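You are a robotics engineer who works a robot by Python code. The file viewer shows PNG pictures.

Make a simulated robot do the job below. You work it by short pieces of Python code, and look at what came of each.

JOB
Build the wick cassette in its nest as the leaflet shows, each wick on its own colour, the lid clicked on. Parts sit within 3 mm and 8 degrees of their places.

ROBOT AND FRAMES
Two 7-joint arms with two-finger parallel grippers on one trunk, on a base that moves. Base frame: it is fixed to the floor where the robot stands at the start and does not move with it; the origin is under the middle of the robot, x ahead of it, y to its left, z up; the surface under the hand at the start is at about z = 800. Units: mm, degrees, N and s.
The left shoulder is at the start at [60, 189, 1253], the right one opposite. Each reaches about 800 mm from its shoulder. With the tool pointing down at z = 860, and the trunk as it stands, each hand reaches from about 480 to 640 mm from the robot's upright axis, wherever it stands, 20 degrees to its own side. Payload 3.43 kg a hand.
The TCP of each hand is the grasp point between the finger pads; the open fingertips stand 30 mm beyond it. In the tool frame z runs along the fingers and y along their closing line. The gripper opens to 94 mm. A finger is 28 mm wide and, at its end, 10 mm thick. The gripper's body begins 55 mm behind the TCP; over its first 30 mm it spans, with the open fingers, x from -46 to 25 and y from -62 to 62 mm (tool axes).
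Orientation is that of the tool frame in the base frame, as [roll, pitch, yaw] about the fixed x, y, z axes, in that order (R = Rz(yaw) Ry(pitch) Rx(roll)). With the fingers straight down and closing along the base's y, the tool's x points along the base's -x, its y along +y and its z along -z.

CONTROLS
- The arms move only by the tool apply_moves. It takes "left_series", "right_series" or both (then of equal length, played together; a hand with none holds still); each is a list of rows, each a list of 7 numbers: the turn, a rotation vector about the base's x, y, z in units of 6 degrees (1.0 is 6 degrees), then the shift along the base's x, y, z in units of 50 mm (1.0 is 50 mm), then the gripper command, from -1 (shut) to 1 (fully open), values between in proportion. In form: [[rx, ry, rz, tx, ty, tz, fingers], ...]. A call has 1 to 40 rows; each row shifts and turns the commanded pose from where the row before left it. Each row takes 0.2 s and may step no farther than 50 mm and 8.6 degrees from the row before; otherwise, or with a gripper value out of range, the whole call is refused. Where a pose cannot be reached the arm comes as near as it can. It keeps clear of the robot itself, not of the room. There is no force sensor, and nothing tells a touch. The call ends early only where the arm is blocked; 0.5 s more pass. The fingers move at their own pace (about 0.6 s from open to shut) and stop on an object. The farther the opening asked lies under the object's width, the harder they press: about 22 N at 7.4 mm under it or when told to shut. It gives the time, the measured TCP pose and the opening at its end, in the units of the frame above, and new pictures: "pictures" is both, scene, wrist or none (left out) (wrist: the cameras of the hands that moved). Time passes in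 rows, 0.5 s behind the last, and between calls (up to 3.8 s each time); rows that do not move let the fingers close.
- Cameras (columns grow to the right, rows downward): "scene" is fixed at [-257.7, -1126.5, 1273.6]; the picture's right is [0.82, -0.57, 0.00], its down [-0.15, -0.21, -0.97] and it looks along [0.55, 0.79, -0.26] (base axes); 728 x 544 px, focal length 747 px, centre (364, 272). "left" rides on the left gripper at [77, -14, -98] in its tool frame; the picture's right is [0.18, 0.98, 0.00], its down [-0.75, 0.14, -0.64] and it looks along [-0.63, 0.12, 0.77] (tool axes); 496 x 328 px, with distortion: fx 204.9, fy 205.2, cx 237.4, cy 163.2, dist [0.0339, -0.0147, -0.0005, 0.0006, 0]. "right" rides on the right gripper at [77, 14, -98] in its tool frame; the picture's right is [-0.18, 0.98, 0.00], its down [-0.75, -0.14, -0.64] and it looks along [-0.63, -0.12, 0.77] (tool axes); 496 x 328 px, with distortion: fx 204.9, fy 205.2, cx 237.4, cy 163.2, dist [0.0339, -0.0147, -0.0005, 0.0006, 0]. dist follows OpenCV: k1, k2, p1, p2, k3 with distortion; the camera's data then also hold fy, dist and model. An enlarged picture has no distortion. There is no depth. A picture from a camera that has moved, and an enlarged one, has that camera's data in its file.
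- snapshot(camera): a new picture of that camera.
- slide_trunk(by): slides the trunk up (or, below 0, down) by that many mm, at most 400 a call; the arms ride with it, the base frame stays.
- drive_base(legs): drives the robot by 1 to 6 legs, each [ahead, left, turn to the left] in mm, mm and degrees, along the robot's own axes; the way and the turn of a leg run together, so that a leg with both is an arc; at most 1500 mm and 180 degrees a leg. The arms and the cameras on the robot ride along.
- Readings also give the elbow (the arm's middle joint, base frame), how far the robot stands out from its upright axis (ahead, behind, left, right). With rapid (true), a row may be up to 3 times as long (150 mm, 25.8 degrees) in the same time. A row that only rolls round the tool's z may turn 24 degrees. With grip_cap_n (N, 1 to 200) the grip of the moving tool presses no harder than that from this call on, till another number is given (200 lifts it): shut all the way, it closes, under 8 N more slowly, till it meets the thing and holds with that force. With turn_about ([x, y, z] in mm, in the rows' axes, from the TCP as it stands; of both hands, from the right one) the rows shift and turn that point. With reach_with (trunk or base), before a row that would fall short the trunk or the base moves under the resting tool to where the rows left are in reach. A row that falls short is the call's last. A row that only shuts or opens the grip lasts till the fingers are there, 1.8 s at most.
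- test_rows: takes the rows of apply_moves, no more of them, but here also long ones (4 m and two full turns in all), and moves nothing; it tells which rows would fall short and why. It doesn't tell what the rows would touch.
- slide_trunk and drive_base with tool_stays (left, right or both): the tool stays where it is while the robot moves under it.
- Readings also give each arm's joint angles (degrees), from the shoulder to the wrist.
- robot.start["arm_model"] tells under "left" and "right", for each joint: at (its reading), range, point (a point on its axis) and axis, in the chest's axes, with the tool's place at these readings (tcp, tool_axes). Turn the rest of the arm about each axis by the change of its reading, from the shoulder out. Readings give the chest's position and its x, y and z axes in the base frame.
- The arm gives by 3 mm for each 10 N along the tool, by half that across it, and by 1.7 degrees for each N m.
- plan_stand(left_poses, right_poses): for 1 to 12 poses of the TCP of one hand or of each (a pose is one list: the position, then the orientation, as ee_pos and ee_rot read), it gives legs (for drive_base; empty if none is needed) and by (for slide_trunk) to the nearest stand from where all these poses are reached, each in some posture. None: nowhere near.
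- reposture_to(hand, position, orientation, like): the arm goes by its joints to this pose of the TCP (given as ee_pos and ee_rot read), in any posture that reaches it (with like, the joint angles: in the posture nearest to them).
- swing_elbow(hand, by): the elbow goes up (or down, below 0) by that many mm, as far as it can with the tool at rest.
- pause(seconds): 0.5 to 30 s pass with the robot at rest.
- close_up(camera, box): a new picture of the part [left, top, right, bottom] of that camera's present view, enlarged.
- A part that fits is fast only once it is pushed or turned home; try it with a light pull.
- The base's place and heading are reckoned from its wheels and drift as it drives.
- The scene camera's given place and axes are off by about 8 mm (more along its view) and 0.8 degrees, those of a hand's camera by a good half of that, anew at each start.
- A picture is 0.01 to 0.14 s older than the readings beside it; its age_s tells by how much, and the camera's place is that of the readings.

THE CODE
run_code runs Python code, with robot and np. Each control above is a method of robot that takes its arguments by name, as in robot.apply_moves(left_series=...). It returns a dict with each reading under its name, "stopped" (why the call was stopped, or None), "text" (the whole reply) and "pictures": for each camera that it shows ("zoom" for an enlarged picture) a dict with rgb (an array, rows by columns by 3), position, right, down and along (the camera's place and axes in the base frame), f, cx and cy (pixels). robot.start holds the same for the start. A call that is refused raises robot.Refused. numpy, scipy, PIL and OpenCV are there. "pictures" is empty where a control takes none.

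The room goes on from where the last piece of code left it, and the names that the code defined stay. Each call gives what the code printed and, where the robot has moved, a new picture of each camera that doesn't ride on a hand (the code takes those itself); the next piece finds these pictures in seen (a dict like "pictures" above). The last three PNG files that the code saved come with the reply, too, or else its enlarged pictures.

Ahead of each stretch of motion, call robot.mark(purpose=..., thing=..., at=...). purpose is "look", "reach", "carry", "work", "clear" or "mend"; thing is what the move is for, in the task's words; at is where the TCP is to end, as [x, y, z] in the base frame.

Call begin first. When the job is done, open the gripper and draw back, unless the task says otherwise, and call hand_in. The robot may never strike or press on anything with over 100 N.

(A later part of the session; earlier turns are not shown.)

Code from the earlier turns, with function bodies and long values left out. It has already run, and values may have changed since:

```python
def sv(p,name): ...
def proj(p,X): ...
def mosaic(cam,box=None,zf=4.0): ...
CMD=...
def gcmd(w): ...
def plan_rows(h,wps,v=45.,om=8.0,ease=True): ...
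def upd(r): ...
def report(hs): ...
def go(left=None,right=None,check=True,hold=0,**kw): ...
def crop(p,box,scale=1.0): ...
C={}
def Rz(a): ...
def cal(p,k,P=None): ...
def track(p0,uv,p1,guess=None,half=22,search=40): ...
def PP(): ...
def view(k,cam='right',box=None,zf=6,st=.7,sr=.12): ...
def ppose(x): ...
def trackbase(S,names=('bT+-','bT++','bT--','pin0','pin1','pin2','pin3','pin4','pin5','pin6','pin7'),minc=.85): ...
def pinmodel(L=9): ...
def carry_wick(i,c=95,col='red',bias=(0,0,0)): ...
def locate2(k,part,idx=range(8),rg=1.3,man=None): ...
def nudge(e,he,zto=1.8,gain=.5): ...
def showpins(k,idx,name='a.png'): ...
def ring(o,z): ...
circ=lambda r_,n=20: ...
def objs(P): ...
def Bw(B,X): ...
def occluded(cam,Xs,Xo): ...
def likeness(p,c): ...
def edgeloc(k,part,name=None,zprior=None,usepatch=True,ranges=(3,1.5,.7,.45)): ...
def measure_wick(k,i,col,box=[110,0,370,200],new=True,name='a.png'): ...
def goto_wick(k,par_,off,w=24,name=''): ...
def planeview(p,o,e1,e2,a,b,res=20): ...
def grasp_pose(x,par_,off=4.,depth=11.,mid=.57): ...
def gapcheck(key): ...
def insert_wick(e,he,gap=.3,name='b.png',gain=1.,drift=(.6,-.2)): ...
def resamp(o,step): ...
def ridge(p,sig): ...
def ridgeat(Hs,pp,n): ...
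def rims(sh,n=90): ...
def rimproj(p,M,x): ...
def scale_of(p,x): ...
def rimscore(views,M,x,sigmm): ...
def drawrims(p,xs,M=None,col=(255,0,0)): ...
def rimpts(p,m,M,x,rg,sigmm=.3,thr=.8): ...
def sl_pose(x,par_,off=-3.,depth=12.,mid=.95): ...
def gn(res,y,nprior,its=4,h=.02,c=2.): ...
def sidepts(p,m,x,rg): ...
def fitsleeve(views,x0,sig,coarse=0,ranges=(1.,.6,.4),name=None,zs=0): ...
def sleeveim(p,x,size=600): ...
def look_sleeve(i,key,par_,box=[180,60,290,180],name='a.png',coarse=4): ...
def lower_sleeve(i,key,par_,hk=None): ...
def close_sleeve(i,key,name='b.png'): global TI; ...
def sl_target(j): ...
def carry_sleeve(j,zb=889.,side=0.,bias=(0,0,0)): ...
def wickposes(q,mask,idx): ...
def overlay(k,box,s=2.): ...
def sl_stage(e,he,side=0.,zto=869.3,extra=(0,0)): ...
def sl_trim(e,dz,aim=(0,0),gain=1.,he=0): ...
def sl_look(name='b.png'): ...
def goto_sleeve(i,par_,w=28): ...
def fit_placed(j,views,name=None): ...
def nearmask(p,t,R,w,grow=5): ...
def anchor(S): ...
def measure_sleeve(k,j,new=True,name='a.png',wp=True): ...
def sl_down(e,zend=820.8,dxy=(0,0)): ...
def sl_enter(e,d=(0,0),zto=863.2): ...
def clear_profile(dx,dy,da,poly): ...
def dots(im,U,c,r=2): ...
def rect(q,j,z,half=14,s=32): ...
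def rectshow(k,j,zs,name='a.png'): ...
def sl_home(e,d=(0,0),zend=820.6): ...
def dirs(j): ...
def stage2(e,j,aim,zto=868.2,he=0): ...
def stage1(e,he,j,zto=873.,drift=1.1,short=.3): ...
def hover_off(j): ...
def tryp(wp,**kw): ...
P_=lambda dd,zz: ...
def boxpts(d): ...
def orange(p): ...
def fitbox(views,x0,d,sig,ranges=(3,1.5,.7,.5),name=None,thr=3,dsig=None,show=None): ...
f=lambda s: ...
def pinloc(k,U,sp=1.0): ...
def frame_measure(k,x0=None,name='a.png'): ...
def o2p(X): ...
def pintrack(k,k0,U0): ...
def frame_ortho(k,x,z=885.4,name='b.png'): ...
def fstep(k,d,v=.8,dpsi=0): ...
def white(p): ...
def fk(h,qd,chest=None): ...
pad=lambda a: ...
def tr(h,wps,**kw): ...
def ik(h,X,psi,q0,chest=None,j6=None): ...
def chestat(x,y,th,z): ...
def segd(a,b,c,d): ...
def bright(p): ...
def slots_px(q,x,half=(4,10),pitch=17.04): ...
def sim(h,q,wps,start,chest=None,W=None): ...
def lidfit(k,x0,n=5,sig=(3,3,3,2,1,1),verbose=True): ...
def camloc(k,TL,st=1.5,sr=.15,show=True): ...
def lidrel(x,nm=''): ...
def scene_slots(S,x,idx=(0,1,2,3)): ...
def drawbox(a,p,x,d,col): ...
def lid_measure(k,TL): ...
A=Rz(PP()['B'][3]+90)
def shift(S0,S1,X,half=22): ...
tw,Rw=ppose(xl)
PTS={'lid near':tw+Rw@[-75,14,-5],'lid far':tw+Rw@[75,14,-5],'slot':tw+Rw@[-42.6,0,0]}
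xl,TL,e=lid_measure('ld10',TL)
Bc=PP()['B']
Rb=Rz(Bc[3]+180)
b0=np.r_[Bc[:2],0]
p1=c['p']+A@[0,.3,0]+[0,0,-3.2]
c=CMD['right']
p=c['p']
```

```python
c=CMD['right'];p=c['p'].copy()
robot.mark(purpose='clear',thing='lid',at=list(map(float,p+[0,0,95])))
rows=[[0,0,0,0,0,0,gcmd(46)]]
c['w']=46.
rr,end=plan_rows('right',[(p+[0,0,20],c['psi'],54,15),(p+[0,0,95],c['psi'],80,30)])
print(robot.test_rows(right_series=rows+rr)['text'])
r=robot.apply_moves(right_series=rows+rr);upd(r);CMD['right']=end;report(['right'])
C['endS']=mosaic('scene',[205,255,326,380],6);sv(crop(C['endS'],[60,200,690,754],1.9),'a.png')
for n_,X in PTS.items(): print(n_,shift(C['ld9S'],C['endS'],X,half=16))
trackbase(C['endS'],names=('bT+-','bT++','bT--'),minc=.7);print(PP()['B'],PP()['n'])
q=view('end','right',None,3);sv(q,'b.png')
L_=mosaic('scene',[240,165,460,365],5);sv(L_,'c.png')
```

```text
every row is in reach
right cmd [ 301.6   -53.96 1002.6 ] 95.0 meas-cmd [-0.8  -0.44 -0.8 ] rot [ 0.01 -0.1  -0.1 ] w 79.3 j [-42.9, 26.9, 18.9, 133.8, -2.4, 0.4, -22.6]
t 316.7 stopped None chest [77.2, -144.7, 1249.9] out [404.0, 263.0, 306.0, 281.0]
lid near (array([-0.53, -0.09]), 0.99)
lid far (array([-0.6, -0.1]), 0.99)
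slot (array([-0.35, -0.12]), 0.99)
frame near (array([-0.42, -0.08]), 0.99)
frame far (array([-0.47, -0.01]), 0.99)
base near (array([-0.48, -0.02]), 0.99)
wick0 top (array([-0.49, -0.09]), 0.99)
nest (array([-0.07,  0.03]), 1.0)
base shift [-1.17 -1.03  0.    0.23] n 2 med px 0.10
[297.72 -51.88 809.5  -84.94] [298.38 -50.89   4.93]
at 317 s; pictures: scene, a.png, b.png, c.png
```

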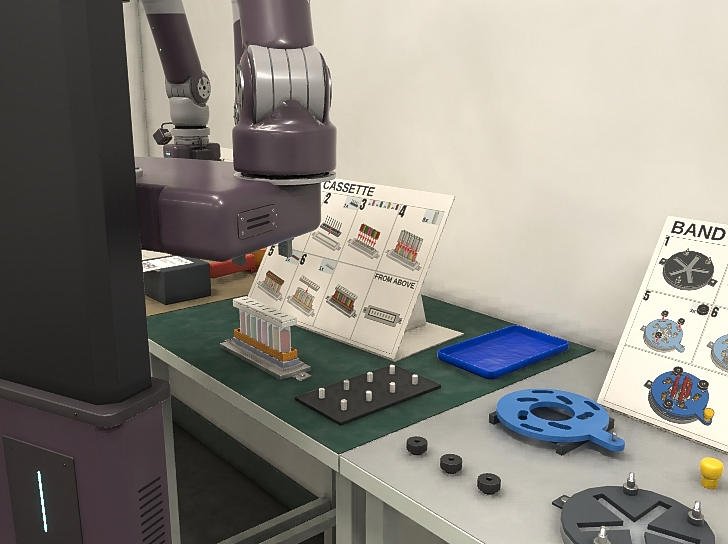

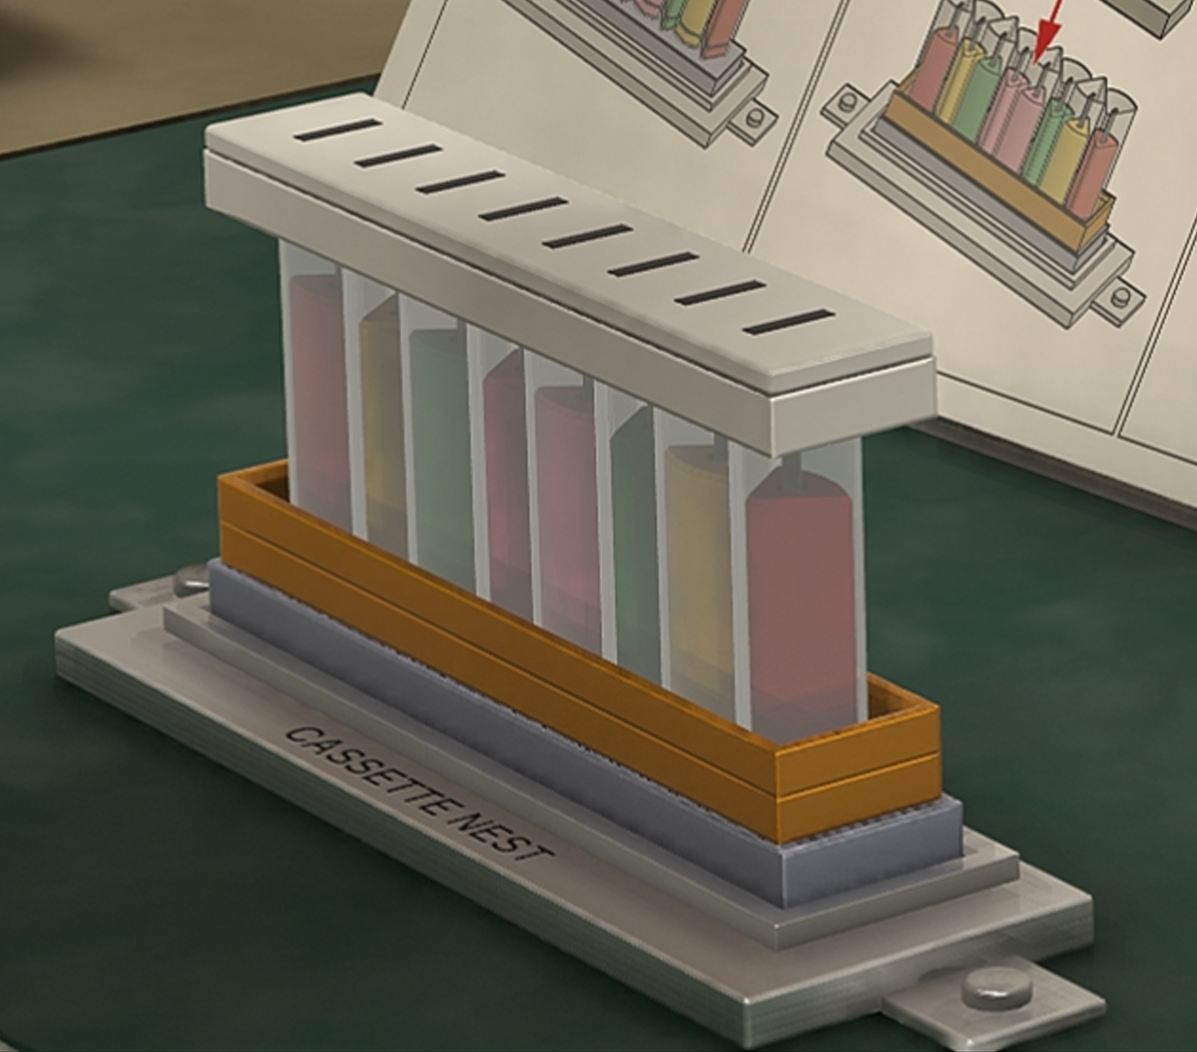

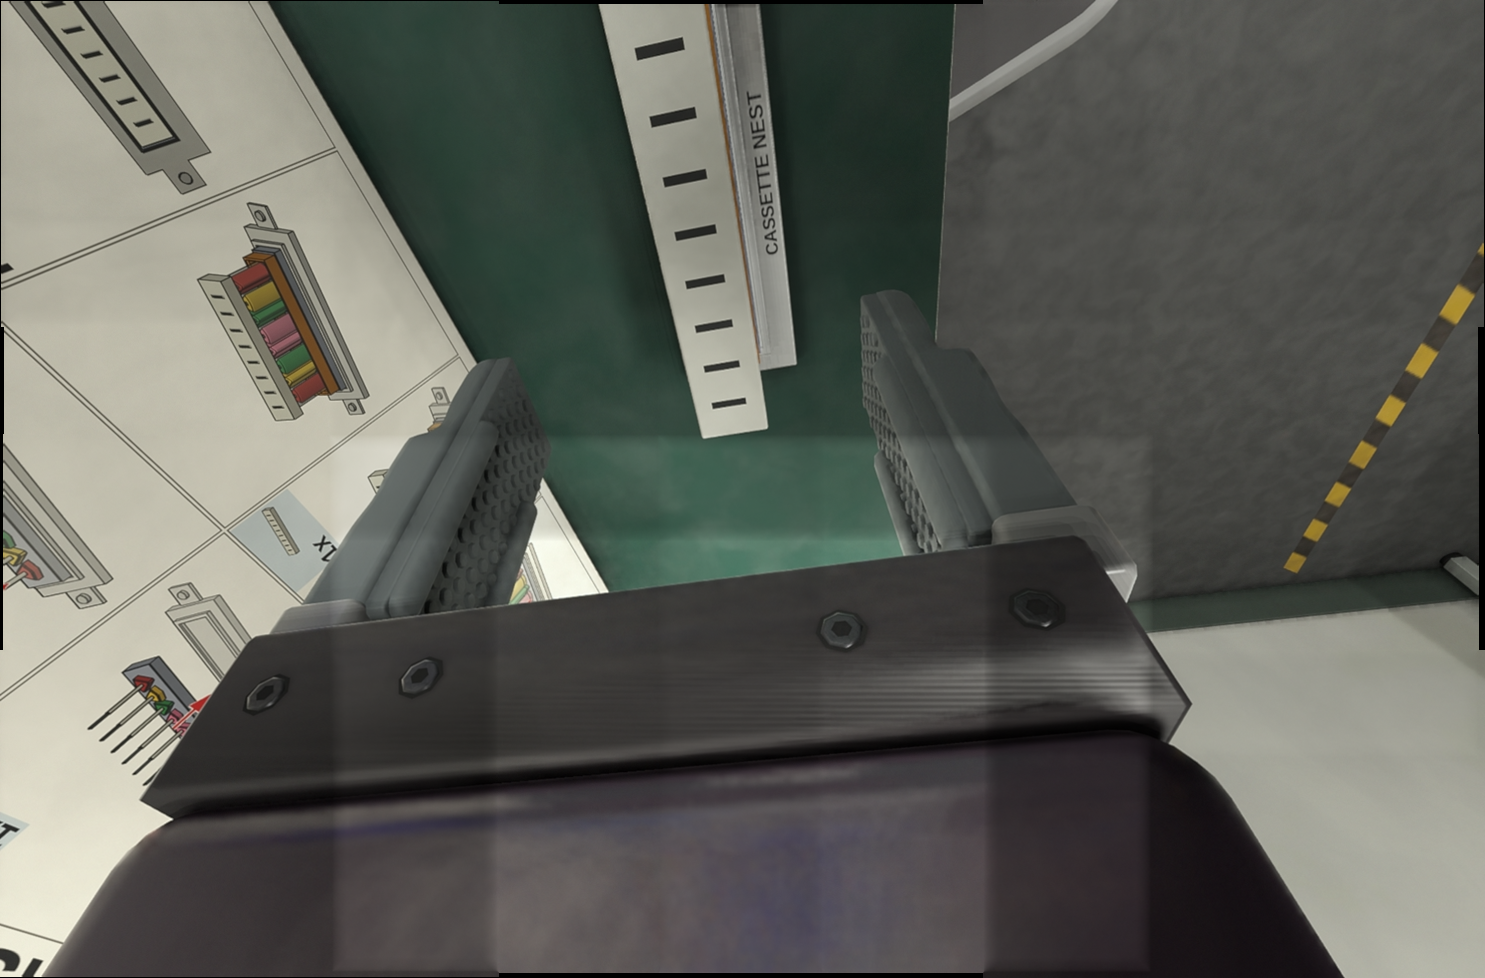

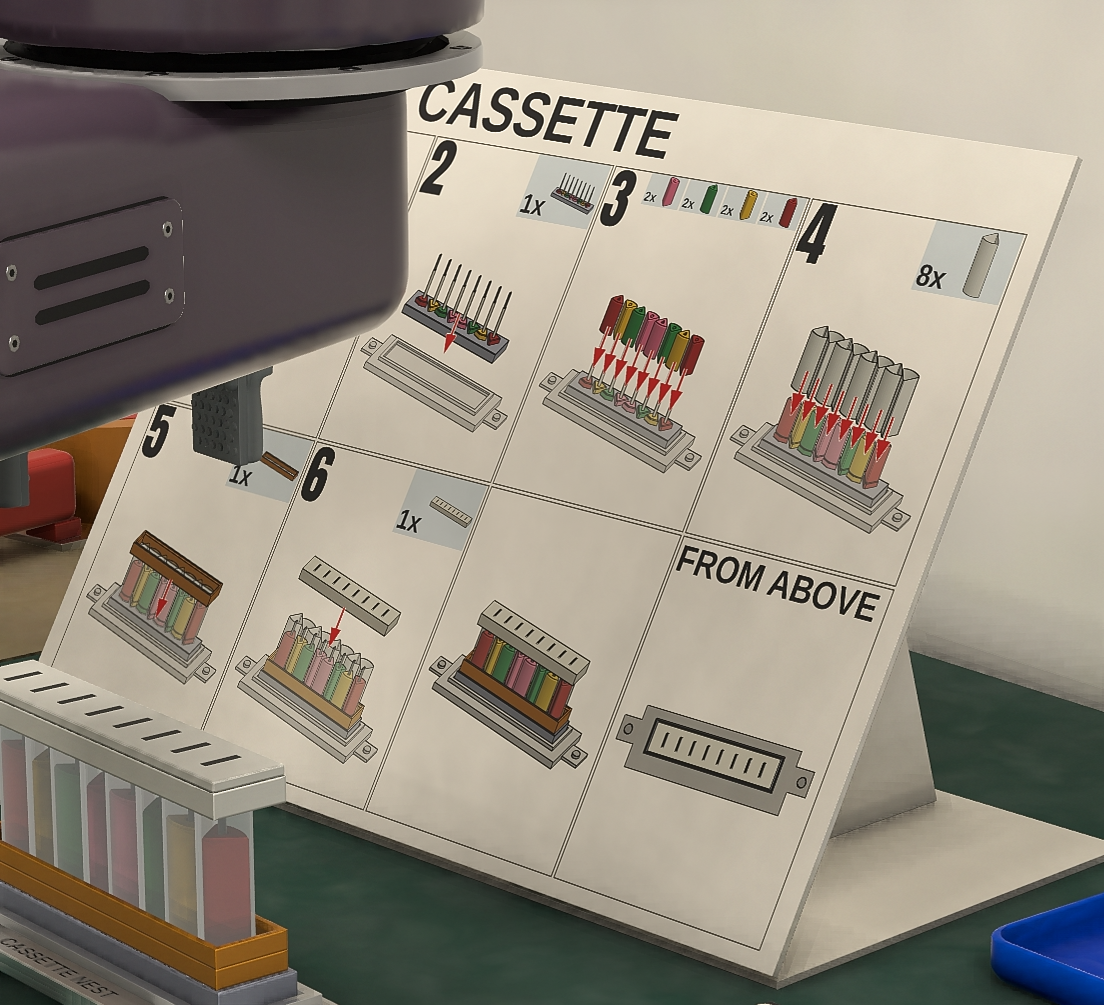

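Request:
hand_in()

```text
Handed in.
```

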